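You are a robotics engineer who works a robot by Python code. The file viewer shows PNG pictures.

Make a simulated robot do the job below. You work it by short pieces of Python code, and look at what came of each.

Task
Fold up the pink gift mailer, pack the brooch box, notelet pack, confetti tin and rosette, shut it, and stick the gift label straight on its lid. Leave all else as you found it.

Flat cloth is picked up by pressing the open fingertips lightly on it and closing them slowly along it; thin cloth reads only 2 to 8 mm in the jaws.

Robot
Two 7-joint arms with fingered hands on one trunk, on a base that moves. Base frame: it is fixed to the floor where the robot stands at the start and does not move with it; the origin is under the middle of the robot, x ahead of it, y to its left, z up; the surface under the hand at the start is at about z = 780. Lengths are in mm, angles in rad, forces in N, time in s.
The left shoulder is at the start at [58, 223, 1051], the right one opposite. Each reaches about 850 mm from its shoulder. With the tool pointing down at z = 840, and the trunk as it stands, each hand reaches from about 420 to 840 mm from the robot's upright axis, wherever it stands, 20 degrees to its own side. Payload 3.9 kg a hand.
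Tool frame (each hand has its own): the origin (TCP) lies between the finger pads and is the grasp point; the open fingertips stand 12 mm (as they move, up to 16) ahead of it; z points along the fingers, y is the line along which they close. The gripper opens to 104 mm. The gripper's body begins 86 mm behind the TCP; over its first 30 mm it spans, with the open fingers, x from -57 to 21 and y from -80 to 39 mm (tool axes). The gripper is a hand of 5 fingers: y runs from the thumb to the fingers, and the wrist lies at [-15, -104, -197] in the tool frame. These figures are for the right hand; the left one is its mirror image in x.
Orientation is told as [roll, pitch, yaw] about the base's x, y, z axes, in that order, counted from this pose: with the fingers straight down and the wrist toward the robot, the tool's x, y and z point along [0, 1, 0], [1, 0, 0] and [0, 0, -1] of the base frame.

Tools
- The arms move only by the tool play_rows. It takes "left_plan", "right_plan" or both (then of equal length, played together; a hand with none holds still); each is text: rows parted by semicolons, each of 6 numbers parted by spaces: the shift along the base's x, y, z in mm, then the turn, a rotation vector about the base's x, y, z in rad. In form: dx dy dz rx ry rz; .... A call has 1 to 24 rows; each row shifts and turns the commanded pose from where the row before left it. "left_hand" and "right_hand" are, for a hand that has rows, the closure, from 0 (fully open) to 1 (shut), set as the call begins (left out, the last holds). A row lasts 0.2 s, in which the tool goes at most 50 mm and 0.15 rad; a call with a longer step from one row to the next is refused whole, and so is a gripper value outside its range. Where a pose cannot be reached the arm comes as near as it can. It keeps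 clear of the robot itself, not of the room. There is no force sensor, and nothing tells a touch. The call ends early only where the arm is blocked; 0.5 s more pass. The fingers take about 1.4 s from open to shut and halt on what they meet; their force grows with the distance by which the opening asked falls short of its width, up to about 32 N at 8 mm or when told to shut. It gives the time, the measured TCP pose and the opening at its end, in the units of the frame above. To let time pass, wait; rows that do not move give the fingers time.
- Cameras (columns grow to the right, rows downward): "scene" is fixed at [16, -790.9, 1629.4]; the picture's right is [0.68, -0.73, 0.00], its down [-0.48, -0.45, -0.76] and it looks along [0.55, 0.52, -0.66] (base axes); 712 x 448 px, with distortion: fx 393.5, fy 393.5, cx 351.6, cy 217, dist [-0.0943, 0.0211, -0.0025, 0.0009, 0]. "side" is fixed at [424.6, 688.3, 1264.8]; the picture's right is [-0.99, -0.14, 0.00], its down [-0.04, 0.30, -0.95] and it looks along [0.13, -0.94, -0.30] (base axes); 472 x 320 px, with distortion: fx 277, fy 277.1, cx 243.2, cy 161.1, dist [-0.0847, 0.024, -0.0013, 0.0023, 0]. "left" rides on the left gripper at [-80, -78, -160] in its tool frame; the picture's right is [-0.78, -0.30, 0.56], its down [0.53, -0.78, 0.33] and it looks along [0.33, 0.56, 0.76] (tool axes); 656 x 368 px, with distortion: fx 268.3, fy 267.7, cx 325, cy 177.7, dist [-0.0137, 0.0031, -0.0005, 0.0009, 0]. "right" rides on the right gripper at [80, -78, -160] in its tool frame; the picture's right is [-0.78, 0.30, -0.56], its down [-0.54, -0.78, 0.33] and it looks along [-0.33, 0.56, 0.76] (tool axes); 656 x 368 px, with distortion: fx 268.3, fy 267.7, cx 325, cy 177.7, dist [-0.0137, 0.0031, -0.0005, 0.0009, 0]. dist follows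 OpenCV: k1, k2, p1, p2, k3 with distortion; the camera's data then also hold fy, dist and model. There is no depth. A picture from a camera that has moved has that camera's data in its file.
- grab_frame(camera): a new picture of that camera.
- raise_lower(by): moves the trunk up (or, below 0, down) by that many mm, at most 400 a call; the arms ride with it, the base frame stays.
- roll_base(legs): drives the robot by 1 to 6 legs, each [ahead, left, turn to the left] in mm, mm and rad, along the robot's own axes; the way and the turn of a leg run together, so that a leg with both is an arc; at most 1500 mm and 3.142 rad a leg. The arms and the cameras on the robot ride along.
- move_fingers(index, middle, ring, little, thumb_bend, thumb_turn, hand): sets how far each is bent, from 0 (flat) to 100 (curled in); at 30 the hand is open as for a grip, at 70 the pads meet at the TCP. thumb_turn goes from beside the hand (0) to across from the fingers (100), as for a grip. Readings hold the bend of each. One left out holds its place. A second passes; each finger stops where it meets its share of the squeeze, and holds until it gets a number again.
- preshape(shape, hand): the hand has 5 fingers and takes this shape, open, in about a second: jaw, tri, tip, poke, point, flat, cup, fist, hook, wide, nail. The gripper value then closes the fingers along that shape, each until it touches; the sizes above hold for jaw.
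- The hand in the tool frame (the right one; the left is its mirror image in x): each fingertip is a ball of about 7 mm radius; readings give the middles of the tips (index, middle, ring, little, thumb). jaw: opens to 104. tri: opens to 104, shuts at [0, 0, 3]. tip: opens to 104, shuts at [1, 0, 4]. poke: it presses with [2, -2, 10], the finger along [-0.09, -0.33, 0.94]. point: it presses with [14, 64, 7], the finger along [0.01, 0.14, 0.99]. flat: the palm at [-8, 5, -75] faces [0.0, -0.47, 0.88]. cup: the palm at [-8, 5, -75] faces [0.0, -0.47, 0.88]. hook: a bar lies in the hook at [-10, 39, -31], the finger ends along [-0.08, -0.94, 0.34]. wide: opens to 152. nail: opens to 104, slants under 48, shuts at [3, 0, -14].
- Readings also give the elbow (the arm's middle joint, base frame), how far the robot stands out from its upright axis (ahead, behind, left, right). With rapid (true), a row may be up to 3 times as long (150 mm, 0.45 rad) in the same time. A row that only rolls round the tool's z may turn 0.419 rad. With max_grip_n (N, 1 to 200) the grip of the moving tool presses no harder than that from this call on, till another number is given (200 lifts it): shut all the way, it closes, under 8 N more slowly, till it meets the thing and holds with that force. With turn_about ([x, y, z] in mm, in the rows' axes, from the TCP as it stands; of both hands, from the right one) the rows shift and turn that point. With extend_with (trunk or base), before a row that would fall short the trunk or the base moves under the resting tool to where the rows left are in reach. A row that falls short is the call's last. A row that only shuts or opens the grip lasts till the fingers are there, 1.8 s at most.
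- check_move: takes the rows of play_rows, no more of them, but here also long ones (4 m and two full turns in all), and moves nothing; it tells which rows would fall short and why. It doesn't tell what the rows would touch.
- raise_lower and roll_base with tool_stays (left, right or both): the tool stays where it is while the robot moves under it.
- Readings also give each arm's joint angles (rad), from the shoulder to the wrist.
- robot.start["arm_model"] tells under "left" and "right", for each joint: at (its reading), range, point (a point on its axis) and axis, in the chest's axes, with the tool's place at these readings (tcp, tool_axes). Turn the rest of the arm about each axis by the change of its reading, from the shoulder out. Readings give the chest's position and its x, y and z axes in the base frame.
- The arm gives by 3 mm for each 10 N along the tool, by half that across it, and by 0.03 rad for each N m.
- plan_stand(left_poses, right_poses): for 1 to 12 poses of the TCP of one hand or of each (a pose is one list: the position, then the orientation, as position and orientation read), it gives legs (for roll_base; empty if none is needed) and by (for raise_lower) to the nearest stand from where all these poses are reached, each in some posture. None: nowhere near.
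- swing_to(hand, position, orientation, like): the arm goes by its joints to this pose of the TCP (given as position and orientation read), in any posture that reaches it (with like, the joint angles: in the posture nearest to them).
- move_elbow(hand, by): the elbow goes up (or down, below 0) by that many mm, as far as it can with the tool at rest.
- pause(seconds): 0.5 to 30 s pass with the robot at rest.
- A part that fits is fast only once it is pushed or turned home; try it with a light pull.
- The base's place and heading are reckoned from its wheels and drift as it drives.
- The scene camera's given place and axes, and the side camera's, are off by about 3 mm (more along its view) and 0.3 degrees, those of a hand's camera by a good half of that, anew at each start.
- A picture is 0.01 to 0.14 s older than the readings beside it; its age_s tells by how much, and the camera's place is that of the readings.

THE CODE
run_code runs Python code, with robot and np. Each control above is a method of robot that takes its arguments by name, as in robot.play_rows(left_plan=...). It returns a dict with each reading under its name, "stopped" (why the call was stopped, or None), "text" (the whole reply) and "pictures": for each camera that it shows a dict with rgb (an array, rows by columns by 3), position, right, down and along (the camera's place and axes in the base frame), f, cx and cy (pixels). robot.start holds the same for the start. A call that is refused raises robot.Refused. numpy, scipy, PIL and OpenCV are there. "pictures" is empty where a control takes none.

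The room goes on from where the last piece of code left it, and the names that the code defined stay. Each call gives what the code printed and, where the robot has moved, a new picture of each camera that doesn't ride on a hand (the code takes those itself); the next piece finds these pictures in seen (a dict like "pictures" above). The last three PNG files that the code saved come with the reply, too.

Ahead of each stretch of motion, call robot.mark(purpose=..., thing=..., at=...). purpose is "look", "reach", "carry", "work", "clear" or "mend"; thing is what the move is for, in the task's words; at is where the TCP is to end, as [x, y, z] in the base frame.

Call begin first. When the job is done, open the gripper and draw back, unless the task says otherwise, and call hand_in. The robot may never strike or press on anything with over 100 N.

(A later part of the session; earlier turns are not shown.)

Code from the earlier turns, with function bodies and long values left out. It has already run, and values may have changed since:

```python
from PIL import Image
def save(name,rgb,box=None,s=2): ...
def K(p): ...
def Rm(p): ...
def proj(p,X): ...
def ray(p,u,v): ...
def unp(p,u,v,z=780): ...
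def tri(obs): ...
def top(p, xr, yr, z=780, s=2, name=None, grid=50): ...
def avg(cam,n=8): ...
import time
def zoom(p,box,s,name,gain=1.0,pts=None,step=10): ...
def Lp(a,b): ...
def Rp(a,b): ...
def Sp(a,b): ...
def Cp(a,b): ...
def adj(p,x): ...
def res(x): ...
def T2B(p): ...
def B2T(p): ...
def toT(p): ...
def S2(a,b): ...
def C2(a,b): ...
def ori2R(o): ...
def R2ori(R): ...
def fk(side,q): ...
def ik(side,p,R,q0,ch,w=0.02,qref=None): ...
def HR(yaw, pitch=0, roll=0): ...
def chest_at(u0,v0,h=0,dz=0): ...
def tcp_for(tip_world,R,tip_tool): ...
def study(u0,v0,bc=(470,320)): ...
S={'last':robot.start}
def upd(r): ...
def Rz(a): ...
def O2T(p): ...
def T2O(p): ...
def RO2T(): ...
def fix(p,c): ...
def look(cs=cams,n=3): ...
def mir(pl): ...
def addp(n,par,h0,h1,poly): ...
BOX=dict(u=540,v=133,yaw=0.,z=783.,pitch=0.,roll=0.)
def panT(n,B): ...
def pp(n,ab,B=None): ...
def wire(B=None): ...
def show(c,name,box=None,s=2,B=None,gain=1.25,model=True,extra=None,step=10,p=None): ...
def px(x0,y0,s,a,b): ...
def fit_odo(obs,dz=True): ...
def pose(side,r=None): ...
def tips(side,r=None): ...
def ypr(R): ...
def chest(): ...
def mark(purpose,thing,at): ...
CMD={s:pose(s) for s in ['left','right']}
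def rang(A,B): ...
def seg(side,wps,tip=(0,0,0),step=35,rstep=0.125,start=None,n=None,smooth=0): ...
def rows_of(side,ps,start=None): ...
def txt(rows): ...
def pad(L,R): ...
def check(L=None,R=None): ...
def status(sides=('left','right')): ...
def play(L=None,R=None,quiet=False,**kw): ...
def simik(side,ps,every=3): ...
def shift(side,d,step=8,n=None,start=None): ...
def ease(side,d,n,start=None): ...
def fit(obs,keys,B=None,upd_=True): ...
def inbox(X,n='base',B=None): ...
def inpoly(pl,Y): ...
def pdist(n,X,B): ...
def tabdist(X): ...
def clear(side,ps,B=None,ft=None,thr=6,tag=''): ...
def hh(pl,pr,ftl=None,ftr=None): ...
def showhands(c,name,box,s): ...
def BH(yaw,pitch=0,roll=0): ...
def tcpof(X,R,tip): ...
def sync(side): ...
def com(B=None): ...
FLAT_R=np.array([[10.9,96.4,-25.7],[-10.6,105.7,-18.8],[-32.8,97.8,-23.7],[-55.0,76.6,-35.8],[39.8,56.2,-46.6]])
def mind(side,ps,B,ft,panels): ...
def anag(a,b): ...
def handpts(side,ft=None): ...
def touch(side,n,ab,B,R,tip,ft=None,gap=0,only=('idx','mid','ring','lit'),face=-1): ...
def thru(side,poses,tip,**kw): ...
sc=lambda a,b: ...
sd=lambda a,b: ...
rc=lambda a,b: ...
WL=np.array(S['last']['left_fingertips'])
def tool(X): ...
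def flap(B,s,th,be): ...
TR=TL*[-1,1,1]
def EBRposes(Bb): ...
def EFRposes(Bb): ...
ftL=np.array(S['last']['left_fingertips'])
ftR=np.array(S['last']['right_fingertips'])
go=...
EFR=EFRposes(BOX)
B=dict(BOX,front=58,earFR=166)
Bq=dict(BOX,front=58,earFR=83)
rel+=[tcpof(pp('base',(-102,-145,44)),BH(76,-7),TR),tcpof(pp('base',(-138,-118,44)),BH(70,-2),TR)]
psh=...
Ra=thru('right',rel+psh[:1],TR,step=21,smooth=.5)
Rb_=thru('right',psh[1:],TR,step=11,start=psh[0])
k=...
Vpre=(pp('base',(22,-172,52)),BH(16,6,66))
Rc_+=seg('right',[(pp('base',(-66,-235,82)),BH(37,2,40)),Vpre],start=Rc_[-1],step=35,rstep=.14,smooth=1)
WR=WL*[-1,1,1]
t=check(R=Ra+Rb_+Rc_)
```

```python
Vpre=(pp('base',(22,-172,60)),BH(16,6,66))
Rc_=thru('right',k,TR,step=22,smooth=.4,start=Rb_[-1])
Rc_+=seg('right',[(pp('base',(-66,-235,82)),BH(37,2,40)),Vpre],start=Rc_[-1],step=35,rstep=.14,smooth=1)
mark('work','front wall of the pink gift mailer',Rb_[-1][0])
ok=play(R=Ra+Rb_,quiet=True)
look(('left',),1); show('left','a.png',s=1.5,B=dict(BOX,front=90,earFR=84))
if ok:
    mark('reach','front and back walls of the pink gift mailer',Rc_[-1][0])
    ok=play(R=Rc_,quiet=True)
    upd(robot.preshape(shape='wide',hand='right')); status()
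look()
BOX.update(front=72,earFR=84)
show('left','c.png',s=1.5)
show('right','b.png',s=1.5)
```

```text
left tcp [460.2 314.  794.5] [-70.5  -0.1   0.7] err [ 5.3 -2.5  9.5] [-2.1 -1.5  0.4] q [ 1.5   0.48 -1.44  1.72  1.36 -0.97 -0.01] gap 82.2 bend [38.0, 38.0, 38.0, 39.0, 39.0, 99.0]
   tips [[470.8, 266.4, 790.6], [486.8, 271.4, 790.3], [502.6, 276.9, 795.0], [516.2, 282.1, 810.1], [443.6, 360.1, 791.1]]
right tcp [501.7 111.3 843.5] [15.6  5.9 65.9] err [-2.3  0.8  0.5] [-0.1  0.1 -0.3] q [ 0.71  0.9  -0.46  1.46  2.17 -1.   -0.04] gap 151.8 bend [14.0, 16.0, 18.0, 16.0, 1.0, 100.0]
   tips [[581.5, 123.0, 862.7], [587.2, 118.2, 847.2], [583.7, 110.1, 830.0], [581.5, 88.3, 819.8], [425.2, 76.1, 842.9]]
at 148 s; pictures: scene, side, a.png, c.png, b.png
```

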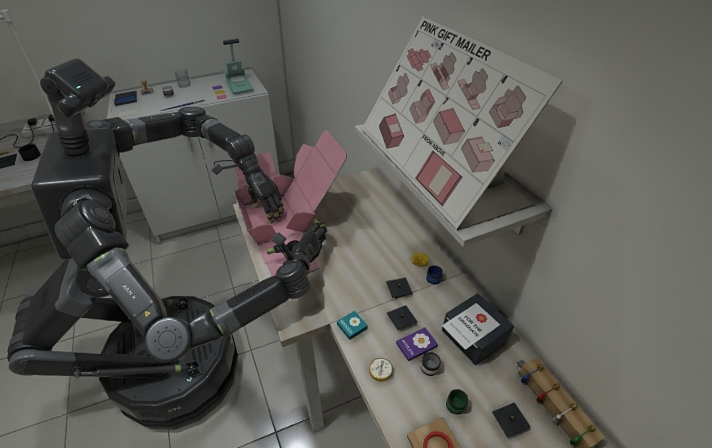

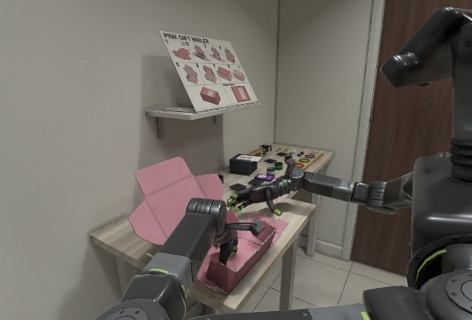

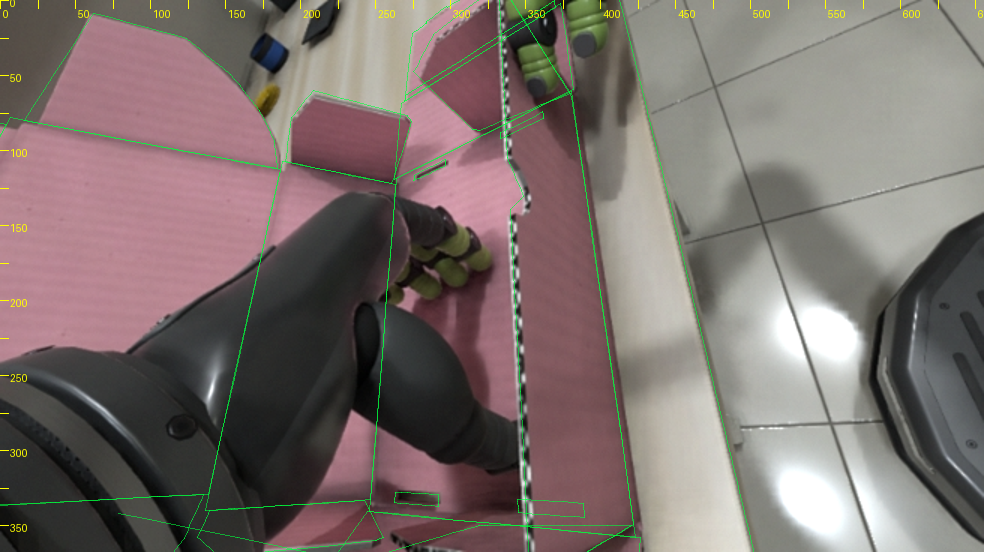

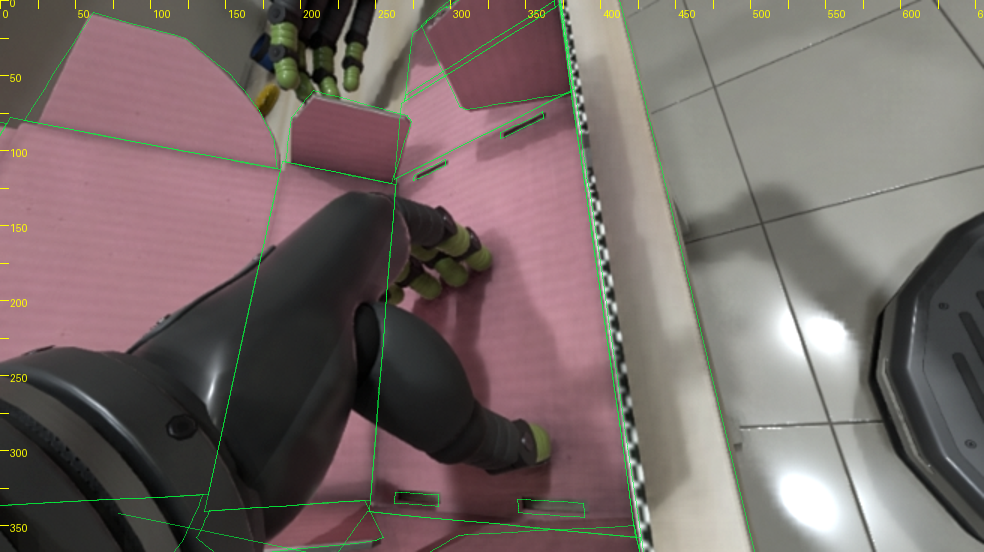

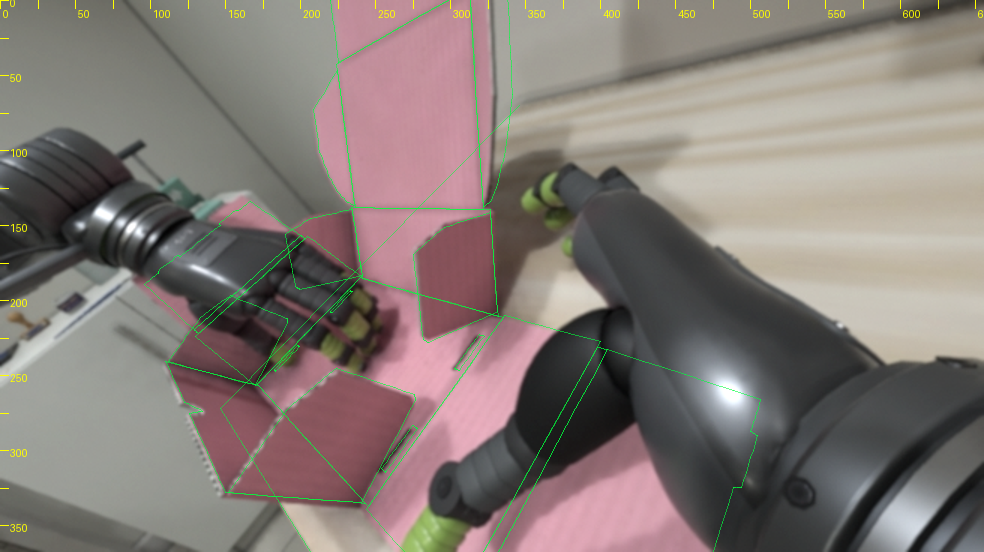

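```python
upd(robot.move_fingers(index=0,middle=8,hand='right'))
VR=np.array(S['last']['right_fingertips']); print(VR,S['last']['right_bend'])
BOX.update(front=70.5,dustR=36)
tm=VR[1]
def vp(x,psi,pt,rl,tip=None): return tcpof(pp('base',x),BH(psi,pt,rl),tm if tip is None else tip)
KV=[(vp((134,-125,46),15,6,66),57),(vp((130,-92,42),15,6,66),57),(vp((104,-91,42),14,6,66),62),(vp((81,-92,42),11,7,66),90),(vp((80,-95,42),5,7,66),90),(vp((80,-97,42),-1,7,66),90)]
for ps,th in KV:
    B=dict(BOX,back=th); clear('right',ps,B,VR,thr=8,tag=str([inbox(ps[0]+ps[1]@t).round(0).tolist() for t in VR])+hh(pose('left'),ps,ftL,VR))
```

```text
[[ 11.2  95.5 -23.7]
 [-11.4  92.   -7. ]
 [-27.8  83.7 -16.6]
 [-43.7  74.6 -32.7]
 [ -0.4 -83.1 -15.6]] [0.0, 10.0, 13.0, 4.0, 0.0, 100.0]
[[136.0, -131.0, 74.0], [134.0, -125.0, 46.0], [131.0, -142.0, 34.0], [129.0, -164.0, 25.0], [-35.0, -174.0, 41.0]]idxP-thumbTIP 134 | 
[[132.0, -98.0, 70.0], [130.0, -92.0, 42.0], [127.0, -109.0, 30.0], [125.0, -131.0, 21.0], [-39.0, -141.0, 37.0]]idxP-thumbTIP 102 | back:idxD 5o; lid:idxD 2o; earBR:idxD 7o; dustR:idxP 0o
[[106.0, -97.0, 70.0], [104.0, -91.0, 42.0], [101.0, -108.0, 30.0], [98.0, -130.0, 21.0], [-66.0, -137.0, 37.0]]ringP-midTIP 92 | back:idxTIP -6i; lid:idxTIP -6i; earBR:midD -6o; dustR:idxTIP -5i
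[[82.0, -98.0, 70.0], [81.0, -92.0, 42.0], [77.0, -108.0, 30.0], [73.0, -131.0, 21.0], [-91.0, -129.0, 34.0]]ringP-midTIP 78 | back:midD -4o; lid:idxD 3o; earBR:midD -4o; dustR:idxD 2o
[[81.0, -101.0, 70.0], [80.0, -95.0, 42.0], [74.0, -111.0, 30.0], [68.0, -133.0, 21.0], [-94.0, -114.0, 34.0]]ringP-midTIP 79 | front:thumbTIP 4o; back:midD -4o; lid:idxD 4o; earFR:thumbTIP 4o; earBR:midD -4o; dustR:idxD 2o
[[80.0, -103.0, 70.0], [80.0, -97.0, 42.0], [73.0, -112.0, 30.0], [64.0, -133.0, 21.0], [-95.0, -97.0, 34.0]]ringP-midTIP 81 | front:thumbD -2o; back:midD -4o; lid:idxD 4o; earFR:thumbD -2o; earBR:midD -4i; dustR:idxD 2o
at 150 s; pictures: scene, side
```

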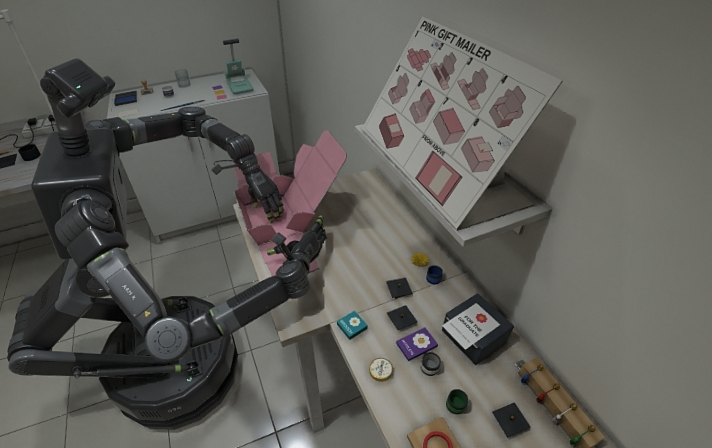

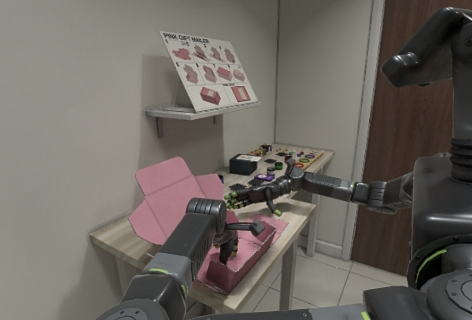

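```python
KV=[vp((137,-128,42),16,6,66),vp((137,-94,36),16,6,66),vp((122,-90,36),16,6,66),vp((96,-91,36),14,6,66),vp((81,-93,36),10,6,66),vp((80,-95,36),5.5,6,66)]
for ps in KV: clear('right',ps,dict(BOX,back=90),VR,thr=5,tag=str([inbox(ps[0]+ps[1]@t).round(0).tolist() for t in VR]))
Ra=thru('right',KV[:2],tm,step=20,smooth=.3); Rb_=thru('right',KV[2:],tm,step=10,rstep=.05,start=KV[1],smooth=.4)
print(len(Ra),len(Rb_)); t=check(R=Ra+Rb_)
if 'every row is in reach' in t:
    mark('work','back wall of the pink gift mailer',Rb_[-1][0])
    play(R=Ra+Rb_)
look()
B=dict(BOX,back=88)
show('left','c.png',s=1.5,B=B)
show('right','b.png',s=1.5,B=B)
show('scene','a.png',box=(210,100,390,290),s=5.5,gain=1.5,B=B)
print([inbox(t).round(0) for t in tips('right')])
```

```text
[[139.0, -134.0, 70.0], [137.0, -128.0, 42.0], [134.0, -145.0, 30.0], [132.0, -167.0, 21.0], [-31.0, -180.0, 37.0]] | 
[[139.0, -100.0, 64.0], [137.0, -94.0, 36.0], [134.0, -111.0, 24.0], [132.0, -133.0, 15.0], [-31.0, -146.0, 31.0]] | 
[[124.0, -96.0, 64.0], [122.0, -90.0, 36.0], [119.0, -107.0, 24.0], [117.0, -129.0, 15.0], [-46.0, -142.0, 31.0]] | 
[[98.0, -97.0, 64.0], [96.0, -91.0, 36.0], [93.0, -108.0, 24.0], [90.0, -130.0, 15.0], [-74.0, -137.0, 31.0]] | 
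[[83.0, -99.0, 64.0], [81.0, -93.0, 36.0], [77.0, -109.0, 24.0], [72.0, -132.0, 15.0], [-91.0, -127.0, 31.0]] | back:midD -4o; earBR:midD -4o
[[81.0, -101.0, 64.0], [80.0, -95.0, 36.0], [74.0, -111.0, 24.0], [68.0, -133.0, 15.0], [-94.0, -115.0, 31.0]] | back:midD -4o; earBR:midD -4o
4 8
every row is in reach
right fingertips at the last pose, as now bent (base frame): [[595.0, -48.0, 849.0], [595.0, -41.0, 821.0], [584.0, -55.0, 809.0], [569.0, -72.0, 800.0], [427.0, 8.0, 816.0]]
left tcp [460.3 313.4 794.6] [-70.6  -0.2   0.6] err [ 5.4 -3.1  9.6] [-2.  -1.3  0.3] q [ 1.5   0.48 -1.44  1.72  1.36 -0.97 -0.01] gap 81.9 bend [38.0, 38.0, 38.0, 39.0, 39.0, 99.0]
   tips [[470.7, 265.8, 790.6], [486.8, 270.8, 790.3], [502.5, 276.2, 794.9], [516.2, 281.4, 810.0], [443.8, 359.5, 791.3]]
right tcp [468.3 189.6 817.2] [ 5.3  6.1 65.8] err [-0.9 -0.   0.3] [-0.2 -0.1 -0.1] q [ 0.54  0.96 -0.58  1.85  1.9  -0.5   0.28] gap 169.9 bend [0.0, 8.0, 12.0, 4.0, 0.0, 100.0]
   tips [[565.6, 179.7, 859.1], [565.8, 185.4, 821.4], [555.6, 171.1, 807.6], [549.2, 148.0, 798.0], [386.7, 167.6, 814.4]]
[array([  83., -103.,   76.]), array([ 84., -97.,  38.]), array([  74., -111.,   25.]), array([  67., -134.,   15.]), array([ -95., -115.,   31.])]
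at 153 s; pictures: scene, side, c.png, b.png, a.png
```

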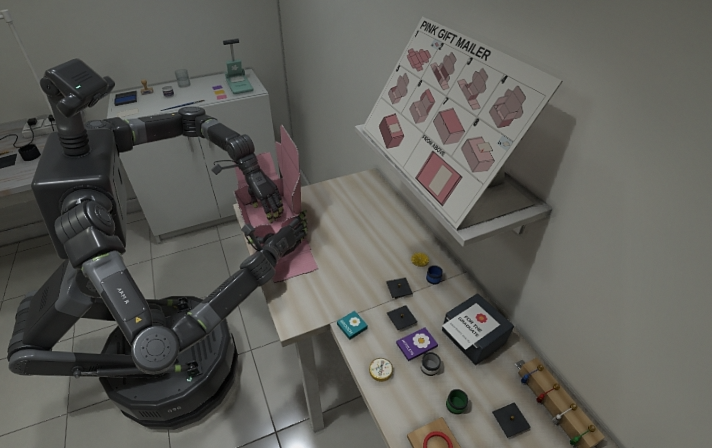

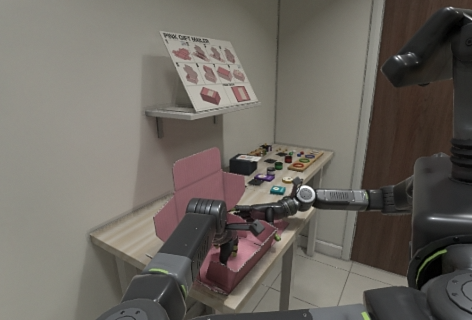

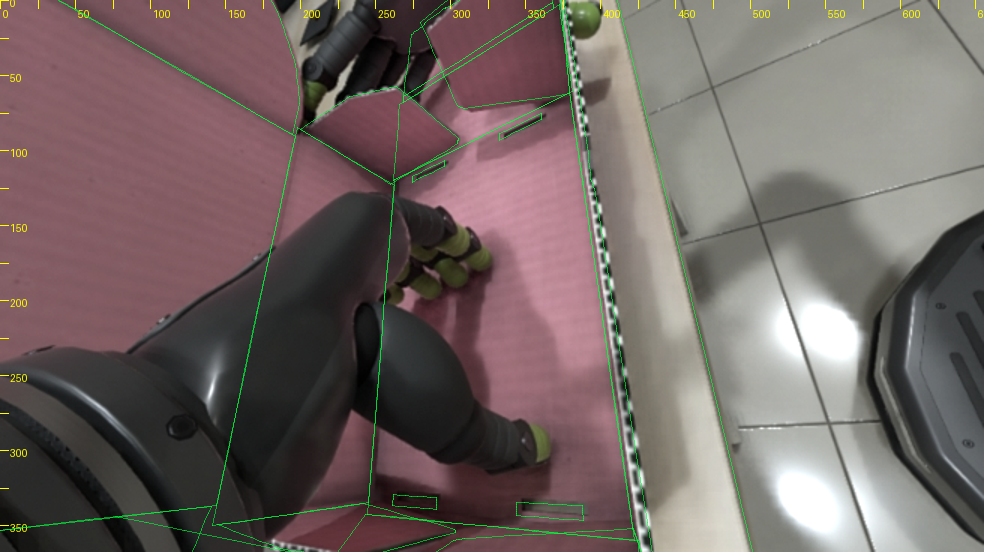

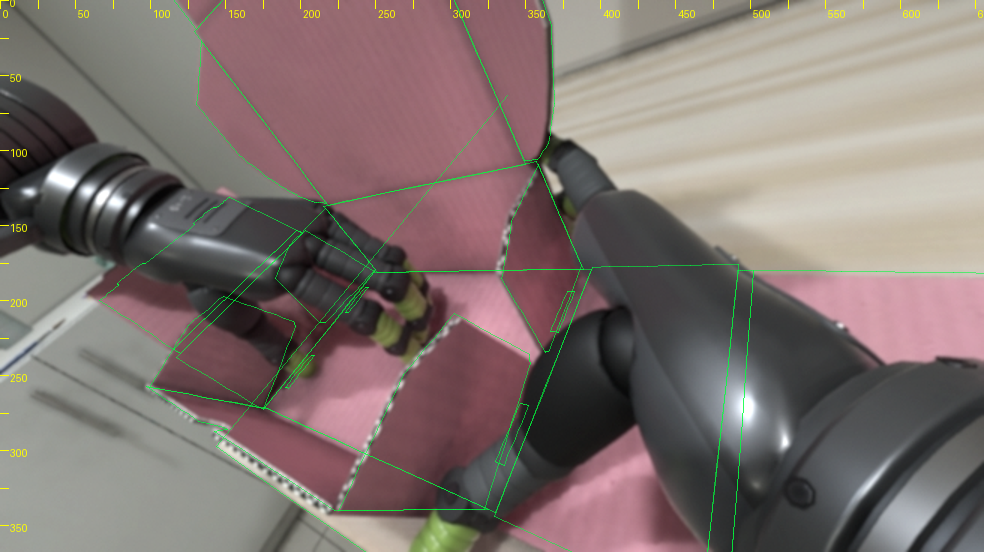

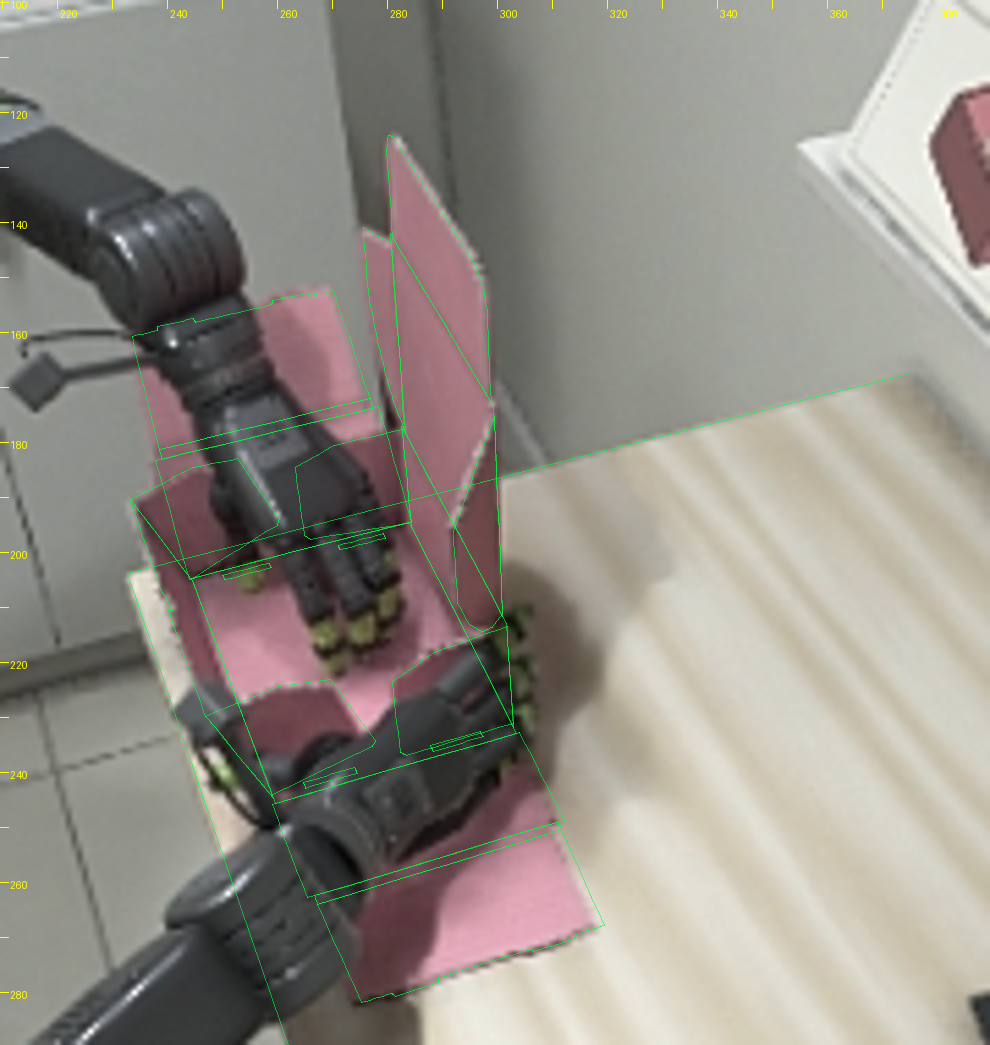

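```python
tt=VR[4]
KV2=[vp((80,-96.5,36),1.5,6,66),vp((80,-97.5,36),-0.7,6,66),vp((-90,-97.5,37),0,4,68,tt),vp((-84,-98,47),2,1,71,tt)]
for ps in KV2: clear('right',ps,dict(BOX,back=86,front=80),VR,thr=5,tag=str([inbox(ps[0]+ps[1]@t).round(0).tolist() for t in VR]))
print([inbox(ps[0]+ps[1]@t).round(0).tolist() for t in WR])
Ra=thru('right',KV2,tt,step=6,rstep=.05); print(len(Ra))
mark('work','front and back walls of the pink gift mailer',Ra[-1][0])
play(R=Ra,quiet=True)
play(R=[CMD['right']]*2,right_hand=0.0)
look()
B=dict(BOX,back=88,front=88)
show('left','c.png',s=1.5,B=B)
show('right','b.png',s=1.5,B=B)
show('scene','a.png',box=(210,100,390,290),s=5.5,gain=1.5,B=B)
print([inbox(t).round(0) for t in tips('right')])
```

```text
[[81.0, -103.0, 64.0], [80.0, -97.0, 36.0], [73.0, -112.0, 24.0], [66.0, -134.0, 15.0], [-95.0, -104.0, 31.0]] | back:midD -6o; earBR:midD -6i
[[81.0, -104.0, 64.0], [80.0, -98.0, 36.0], [73.0, -113.0, 24.0], [64.0, -134.0, 15.0], [-96.0, -99.0, 31.0]] | back:midD -6o; earBR:midD -6o
[[87.0, -101.0, 63.0], [86.0, -94.0, 36.0], [78.0, -109.0, 24.0], [70.0, -130.0, 14.0], [-90.0, -97.0, 37.0]] | front:thumbD -1o; back:midD -4o; earFR:thumbD -1o; earBR:midD -4o
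[[94.0, -96.0, 64.0], [91.0, -87.0, 37.0], [83.0, -102.0, 24.0], [75.0, -123.0, 14.0], [-84.0, -98.0, 47.0]] | front:thumbD -7o; back:idxD -3o; earFR:thumbD -7i; earBR:idxD -3o; dustR:idxP 5o
[[81.0, -90.0, 55.0], [84.0, -94.0, 39.0], [82.0, -102.0, 25.0], [77.0, -126.0, 10.0], [-83.0, -97.0, 48.0]]
7
left tcp [459.1 314.9 794.5] [-70.7  -0.4   0.6] err [ 4.2 -1.6  9.5] [-1.8 -1.2  0.2] q [ 1.5   0.49 -1.44  1.72  1.36 -0.98 -0.01] gap 81.5 bend [38.0, 39.0, 38.0, 39.0, 39.0, 99.0]
   tips [[469.5, 267.3, 790.3], [484.8, 274.0, 790.4], [501.3, 277.7, 794.6], [515.0, 282.8, 809.7], [442.6, 361.1, 791.4]]
right tcp [477.7 199.9 827.6] [ 2.   1.4 70.6] err [-3.  -2.4  0.8] [-0.3 -0.4  0.1] q [ 0.59  0.95 -0.63  1.85  1.85 -0.45  0.46] gap 151.3 bend [8.0, 12.0, 12.0, 0.0, 0.0, 100.0]
   tips [[565.8, 187.3, 842.8], [566.6, 185.0, 824.8], [562.7, 178.0, 809.0], [558.5, 149.6, 799.2], [393.8, 180.6, 826.3]]
[array([ 84., -95.,  60.]), array([ 84., -97.,  42.]), array([  81., -104.,   26.]), array([  76., -133.,   16.]), array([ -88., -102.,   43.])]
at 156 s; pictures: scene, side, c.png, b.png, a.png
```

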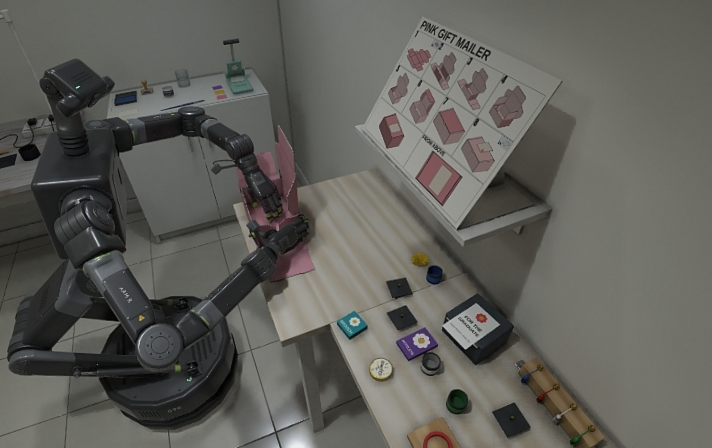

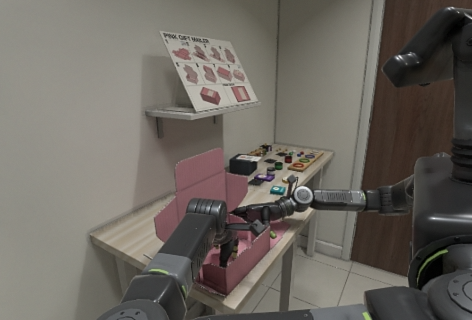

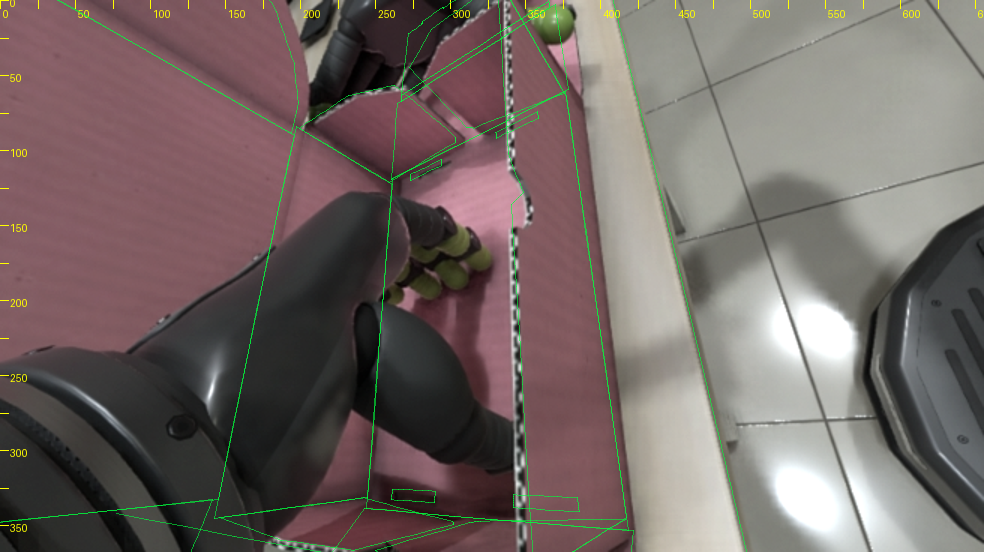

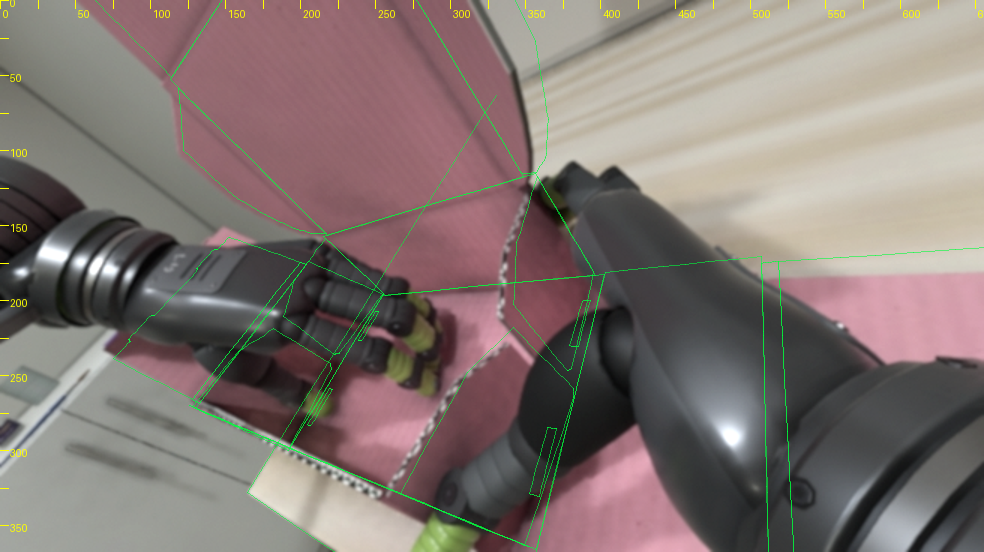

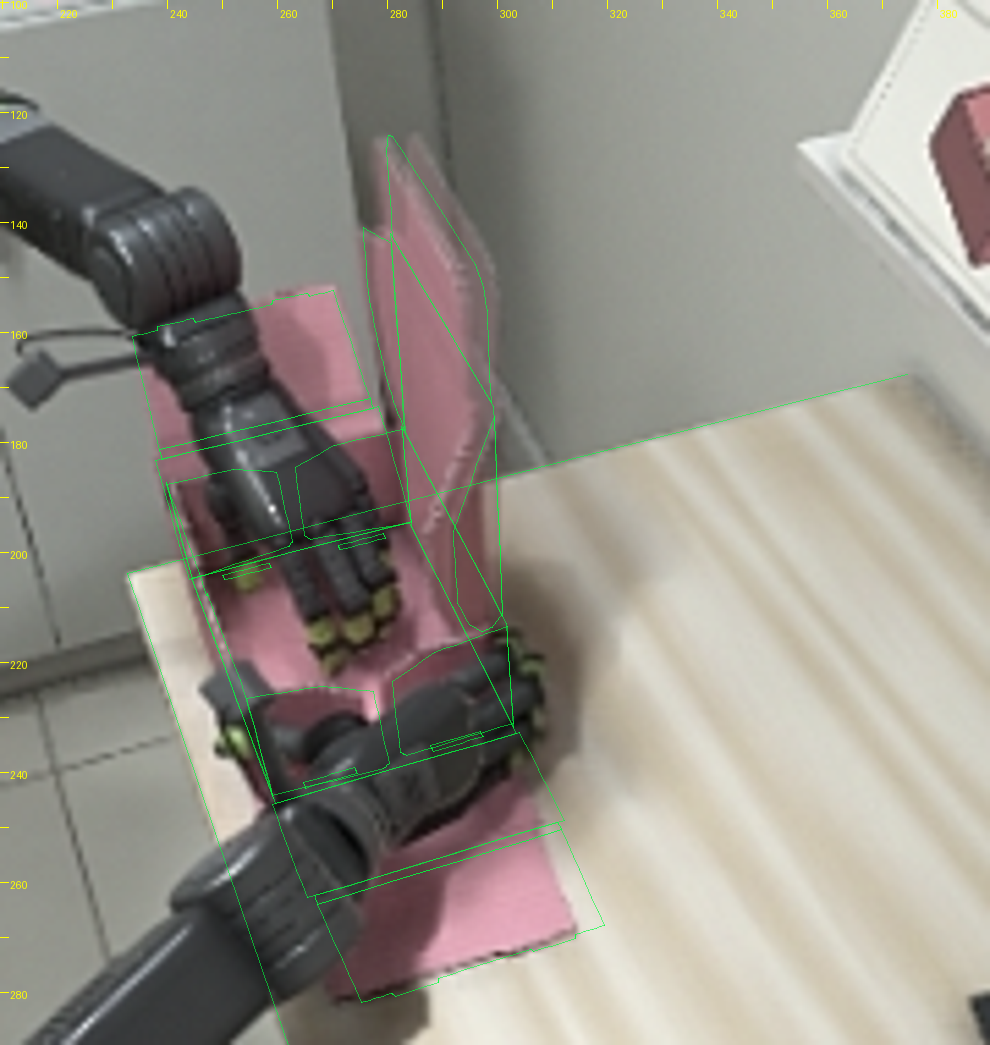

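```python
ims=[]
for i in range(5):
    p=robot.grab_frame(camera='scene')['pictures']['scene']; ims.append(np.array(Image.fromarray(p['rgb'][110:290,250:330]).resize((240,540),Image.BICUBIC)))
    time.sleep(.15)
Image.fromarray(np.clip(np.hstack(ims)*1.4,0,255).astype(np.uint8)).save('a.png')
upd(robot.pause(seconds=0.5)); status()
look(n=1)
show('left','c.png',s=1.5,model=False,gain=1.5)
show('right','b.png',s=1.5,model=False,gain=1.5)
```

```text
left tcp [459.3 315.5 794.4] [-70.7  -0.5   0.6] err [ 4.4 -1.   9.4] [-1.7 -1.2  0.2] q [ 1.5   0.49 -1.44  1.72  1.36 -0.98 -0.01] gap 81.6 bend [38.0, 39.0, 38.0, 39.0, 39.0, 99.0]
   tips [[469.7, 267.9, 790.1], [485.1, 274.5, 790.2], [501.5, 278.2, 794.4], [515.3, 283.3, 809.5], [442.8, 361.6, 791.4]]
right tcp [477.4 199.4 827.8] [ 2.4  1.4 70.8] err [-3.4 -2.8  1. ] [-0.2 -0.4  0.5] q [ 0.58  0.94 -0.62  1.84  1.87 -0.47  0.43] gap 151.8 bend [16.0, 16.0, 12.0, 0.0, 0.0, 100.0]
   tips [[558.3, 192.7, 840.5], [560.9, 187.0, 823.7], [562.5, 178.2, 809.1], [557.2, 152.6, 799.8], [392.8, 181.3, 833.3]]
at 157 s; pictures: scene, side, a.png, c.png, b.png
```

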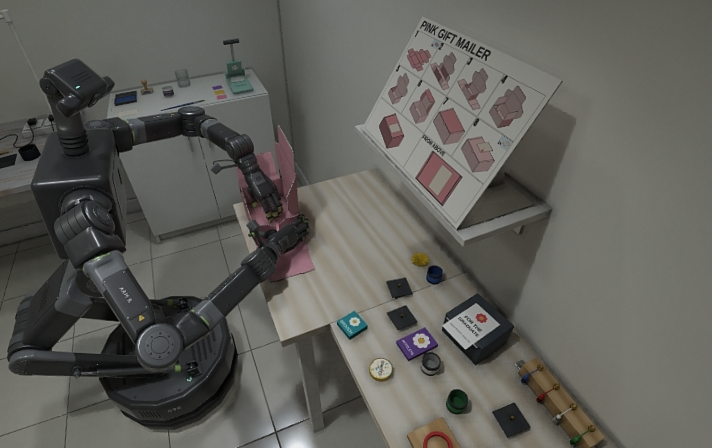

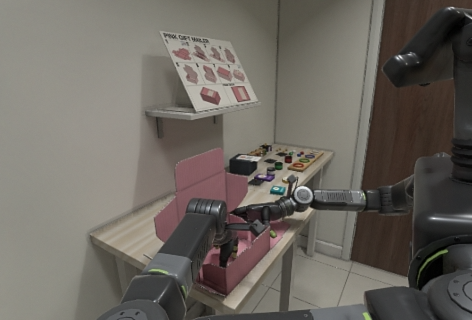

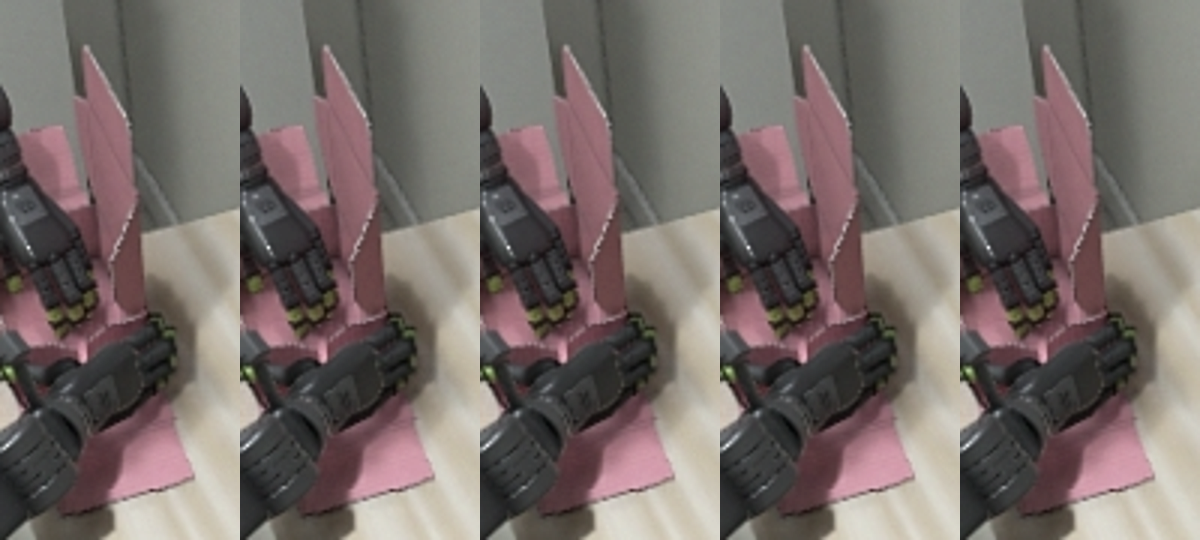

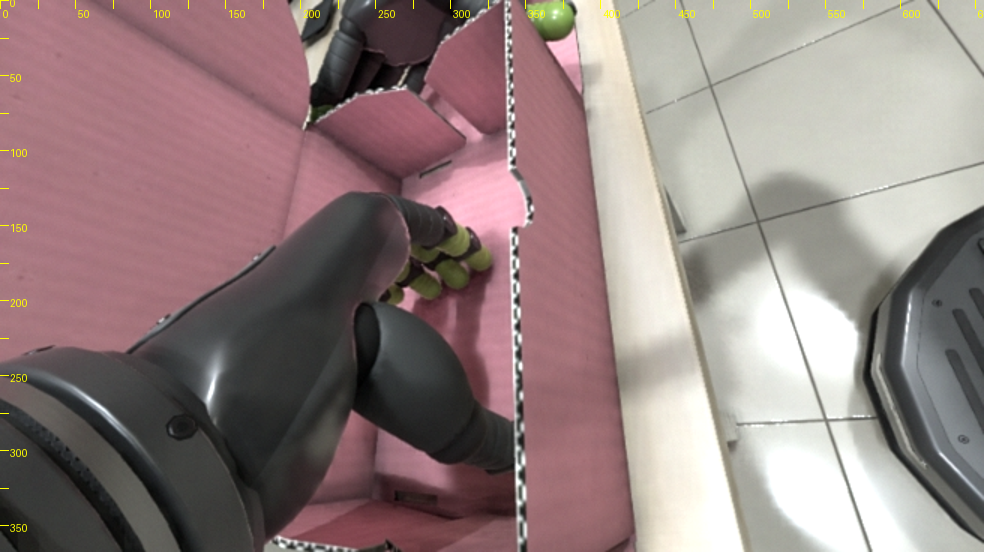

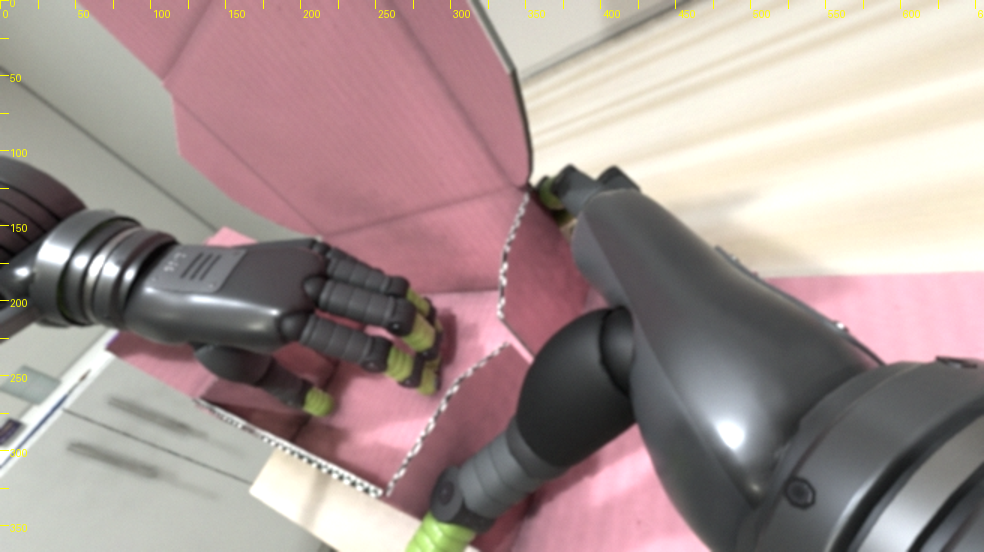

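```python
look()
obs=[('left',rc(451,162),'base',(26,-102)),('left',rc(420,177),'base',(49,-102)),('left',rc(397,495),'base',(49,102)),('left',rc(437,498),'base',(26,102)),('left',rc(515,229),'front',(-149.5,10)),('left',rc(513,168),'front',(-149.5,-10)),('left',rc(306,127),'back',(149,-102)),('left',rc(466,139),'earBR',(76,-171)),('left',rc(406,89),'earBR',(131,-172.5)),('left',rc(426,82),'earFR',(-132,-172.5)),('left',rc(402,178),'base',(71.3,-105)),
('right',rc(386,496),'front',(-149.5,-105.5)),('right',rc(528,187),'back',(149,-102)),('right',rc(500,316),'earBR',(131,-172.5)),('right',rc(509,344),'earFR',(-132,-172.5)),('right',rc(163,80),'lid',(288,94)),('right',rc(181,154),'dustL',(257,166)),('right',rc(222,229),'inL',(66,269)),('right',rc(106,352),'inL',(-66,269)),('right',rc(198,400),'front',(-149.5,105.5)),
('scene',px(210,100,5.5,576,932),'inR',(66,-269)),('scene',px(210,100,5.5,328,1000),'inR',(-66,-269)),('scene',px(210,100,5.5,334,286),'inL',(66,269))]
BOX.update(front=88,back=88)
fit(obs,['u','v','yaw','front','back','lid','earBR','earFR','outL'])
show('left','c.png',s=1.5,gain=1.5)
show('right','b.png',s=1.5,gain=1.5)
show('side','a.png',box=(130,130,310,310),s=5.5,gain=1.5)
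print([inbox(t).round(0) for t in tips('right')],[inbox(t).round(0) for t in tips('left')])
```

```text
{'u': 475.6, 'v': 285.8, 'yaw': -1.9, 'front': 92.8, 'back': 87.0, 'lid': 1.8, 'earBR': 88.8, 'earFR': 85.1, 'outL': 51.5} res [-1.0, -0.7, 3.0, -3.1, 3.2, 1.7, -1.1, 2.2, -1.9, -6.6, -1.6, -1.5, -1.1, -2.4, 1.0, -0.5, -0.8, -4.4, -1.8, -4.4, 0.3, 0.8, -2.8, -0.6, -1.4, -2.0, -2.7, 1.9, -0.7, -0.6, 0.2, 1.9, 0.0, -0.8, 2.2, -0.1, -0.5, 0.2, -3.4, -1.1, 0.1, 0.1, 0.4, 0.8, 0.1, -0.1]
[array([ 86., -90.,  57.]), array([ 89., -96.,  41.]), array([  90., -105.,   26.]), array([  86., -130.,   17.]), array([ -79., -107.,   50.])] [array([ -5., -18.,   7.]), array([ 10., -11.,   7.]), array([26., -7., 11.]), array([40., -1., 26.]), array([-35.,  75.,   8.])]
at 157 s; pictures: c.png, b.png, a.png
```

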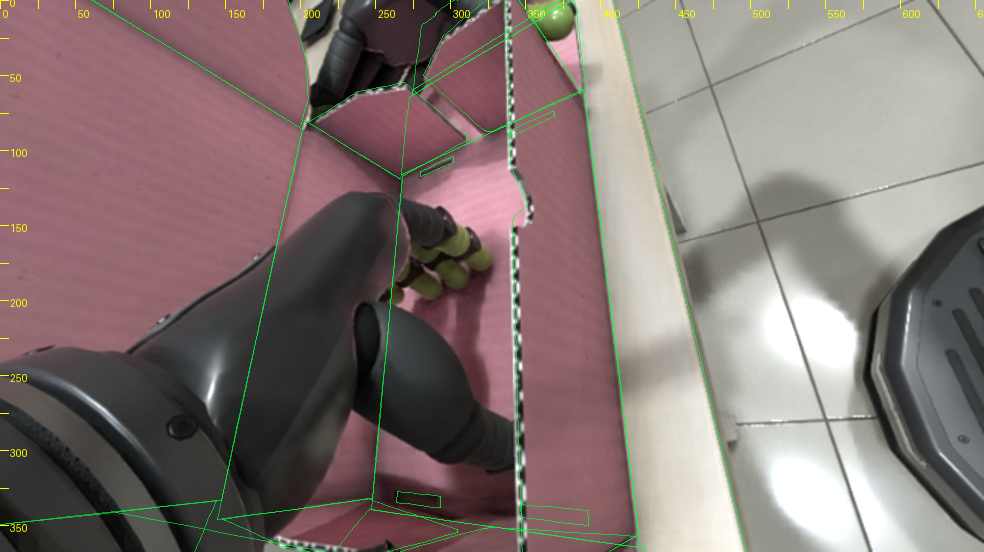

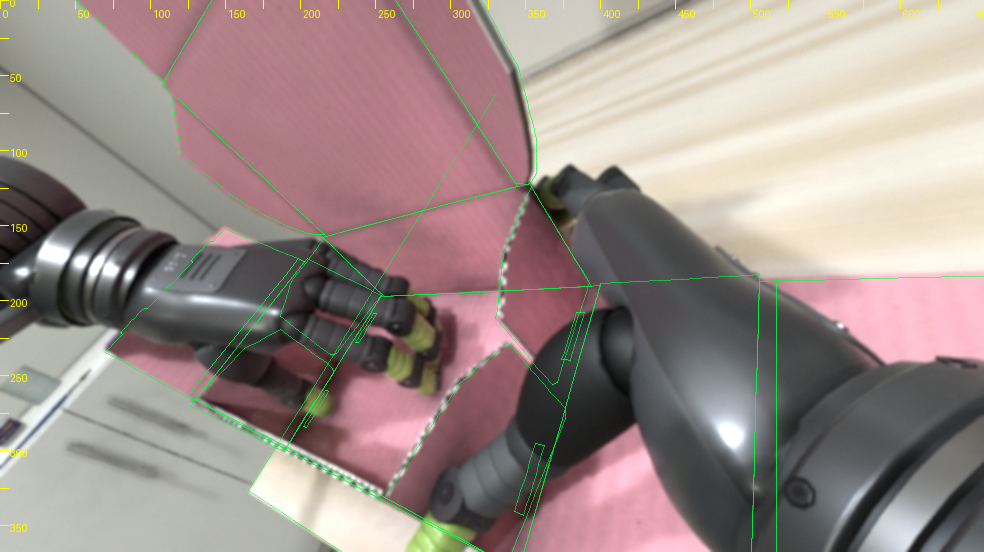

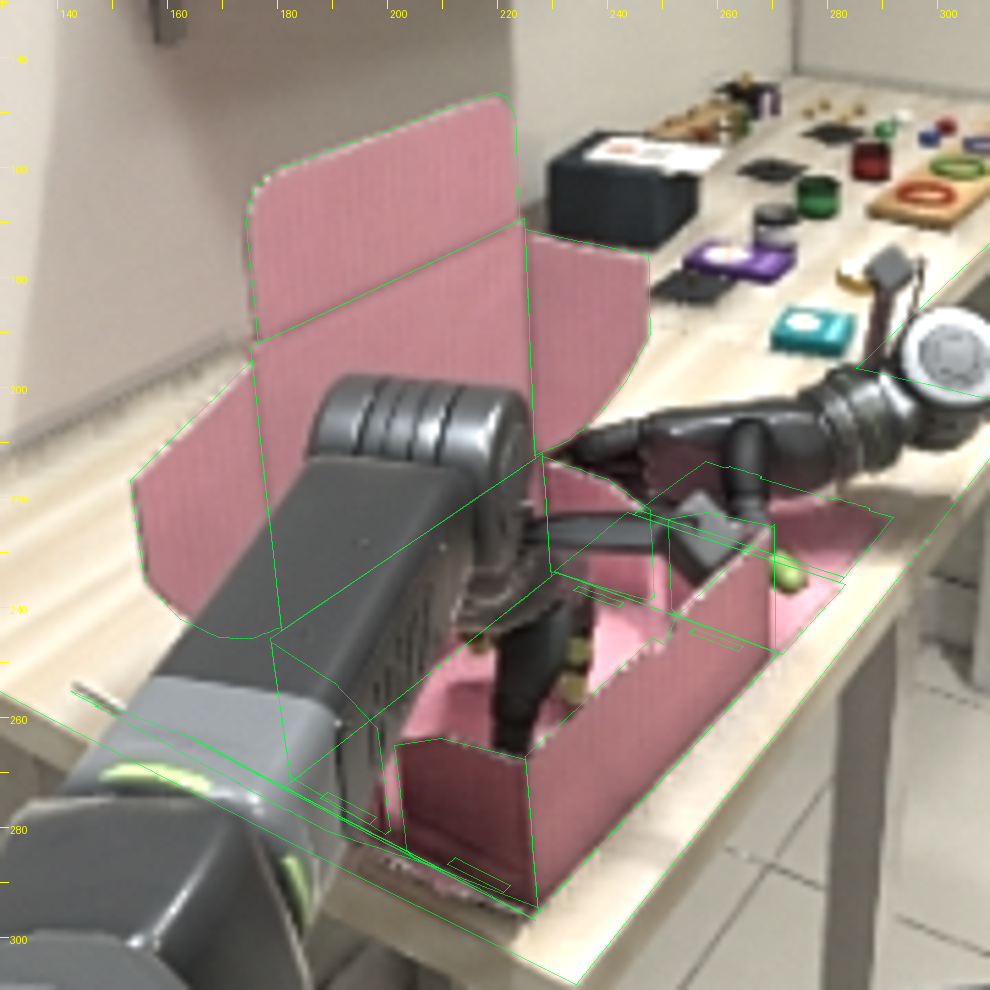

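```python
mark('work','front and back walls of the pink gift mailer',CMD['right'][0])
upd(robot.move_fingers(index=8,middle=11,hand='right'))
VR=np.array(S['last']['right_fingertips']); print(VR,S['last']['right_bend'],[inbox(t).round(0) for t in tips('right')])
pm,Rm_=pose('right'); off=pm-CMD['right'][0]; print(off)
ps=tcpof(pp('base',(-84,-100,49)),BH(0.7,1.2,71),VR[4]); ps=(ps[0]-off*[.7,.7,1],ps[1])
print([inbox(ps[0]+off*[.7,.7,1]+ps[1]@t).round(0).tolist() for t in VR])
play(R=thru('right',[ps],VR[4],n=3))
look()
B=dict(BOX,back=88,front=88)
show('left','c.png',s=1.5,gain=1.5,B=B)
show('right','b.png',s=1.5,gain=1.5,B=B)
show('side','a.png',box=(130,130,310,310),s=5.5,gain=1.5,B=B)
print([inbox(t).round(0) for t in tips('right')])
```

```text
[[  9.5  88.8 -18.3]
 [-10.   87.5  -2.6]
 [-27.8  83.7 -16.6]
 [-44.2  77.1 -35.6]
 [ -1.2 -84.5 -16.9]] [8.0, 13.0, 12.0, 0.0, 0.0, 100.0] [array([ 95., -93.,  62.]), array([ 93., -85.,  39.]), array([  91., -104.,   27.]), array([  86., -128.,   17.]), array([ -78., -107.,   49.])]
[-2.77517181 -1.7087591   2.24964487]
[[89.0, -96.0, 63.0], [88.0, -87.0, 40.0], [85.0, -106.0, 27.0], [79.0, -130.0, 18.0], [-84.0, -100.0, 49.0]]
left tcp [459.5 313.4 793.9] [-70.7  -0.1   0.5] err [ 4.6 -3.1  8.9] [-2.1 -1.2  0.2] q [ 1.5   0.49 -1.44  1.72  1.36 -0.97 -0.01] gap 82.5 bend [38.0, 37.0, 38.0, 39.0, 39.0, 99.0]
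   tips [[469.9, 265.7, 790.0], [486.0, 269.2, 791.0], [501.7, 276.1, 794.2], [515.4, 281.3, 809.2], [443.1, 359.6, 790.6]]
right tcp [472.7 203.2 829.5] [-0.8  1.3 70.9] err [-2.5 -1.2  2.3] [-0.1 -0.1  0.4] q [ 0.61  1.   -0.7   1.91  1.75 -0.34  0.6 ] gap 159.3 bend [7.0, 11.0, 12.0, 0.0, 0.0, 100.0]
   tips [[560.9, 187.8, 846.4], [562.9, 192.2, 822.8], [556.4, 177.2, 810.5], [549.7, 154.0, 801.1], [388.0, 189.4, 831.4]]
[array([ 88., -95.,  63.]), array([ 90., -91.,  40.]), array([  84., -106.,   28.]), array([  78., -129.,   18.]), array([-84., -99.,  48.])]
at 160 s; pictures: scene, side, c.png, b.png, a.png
```

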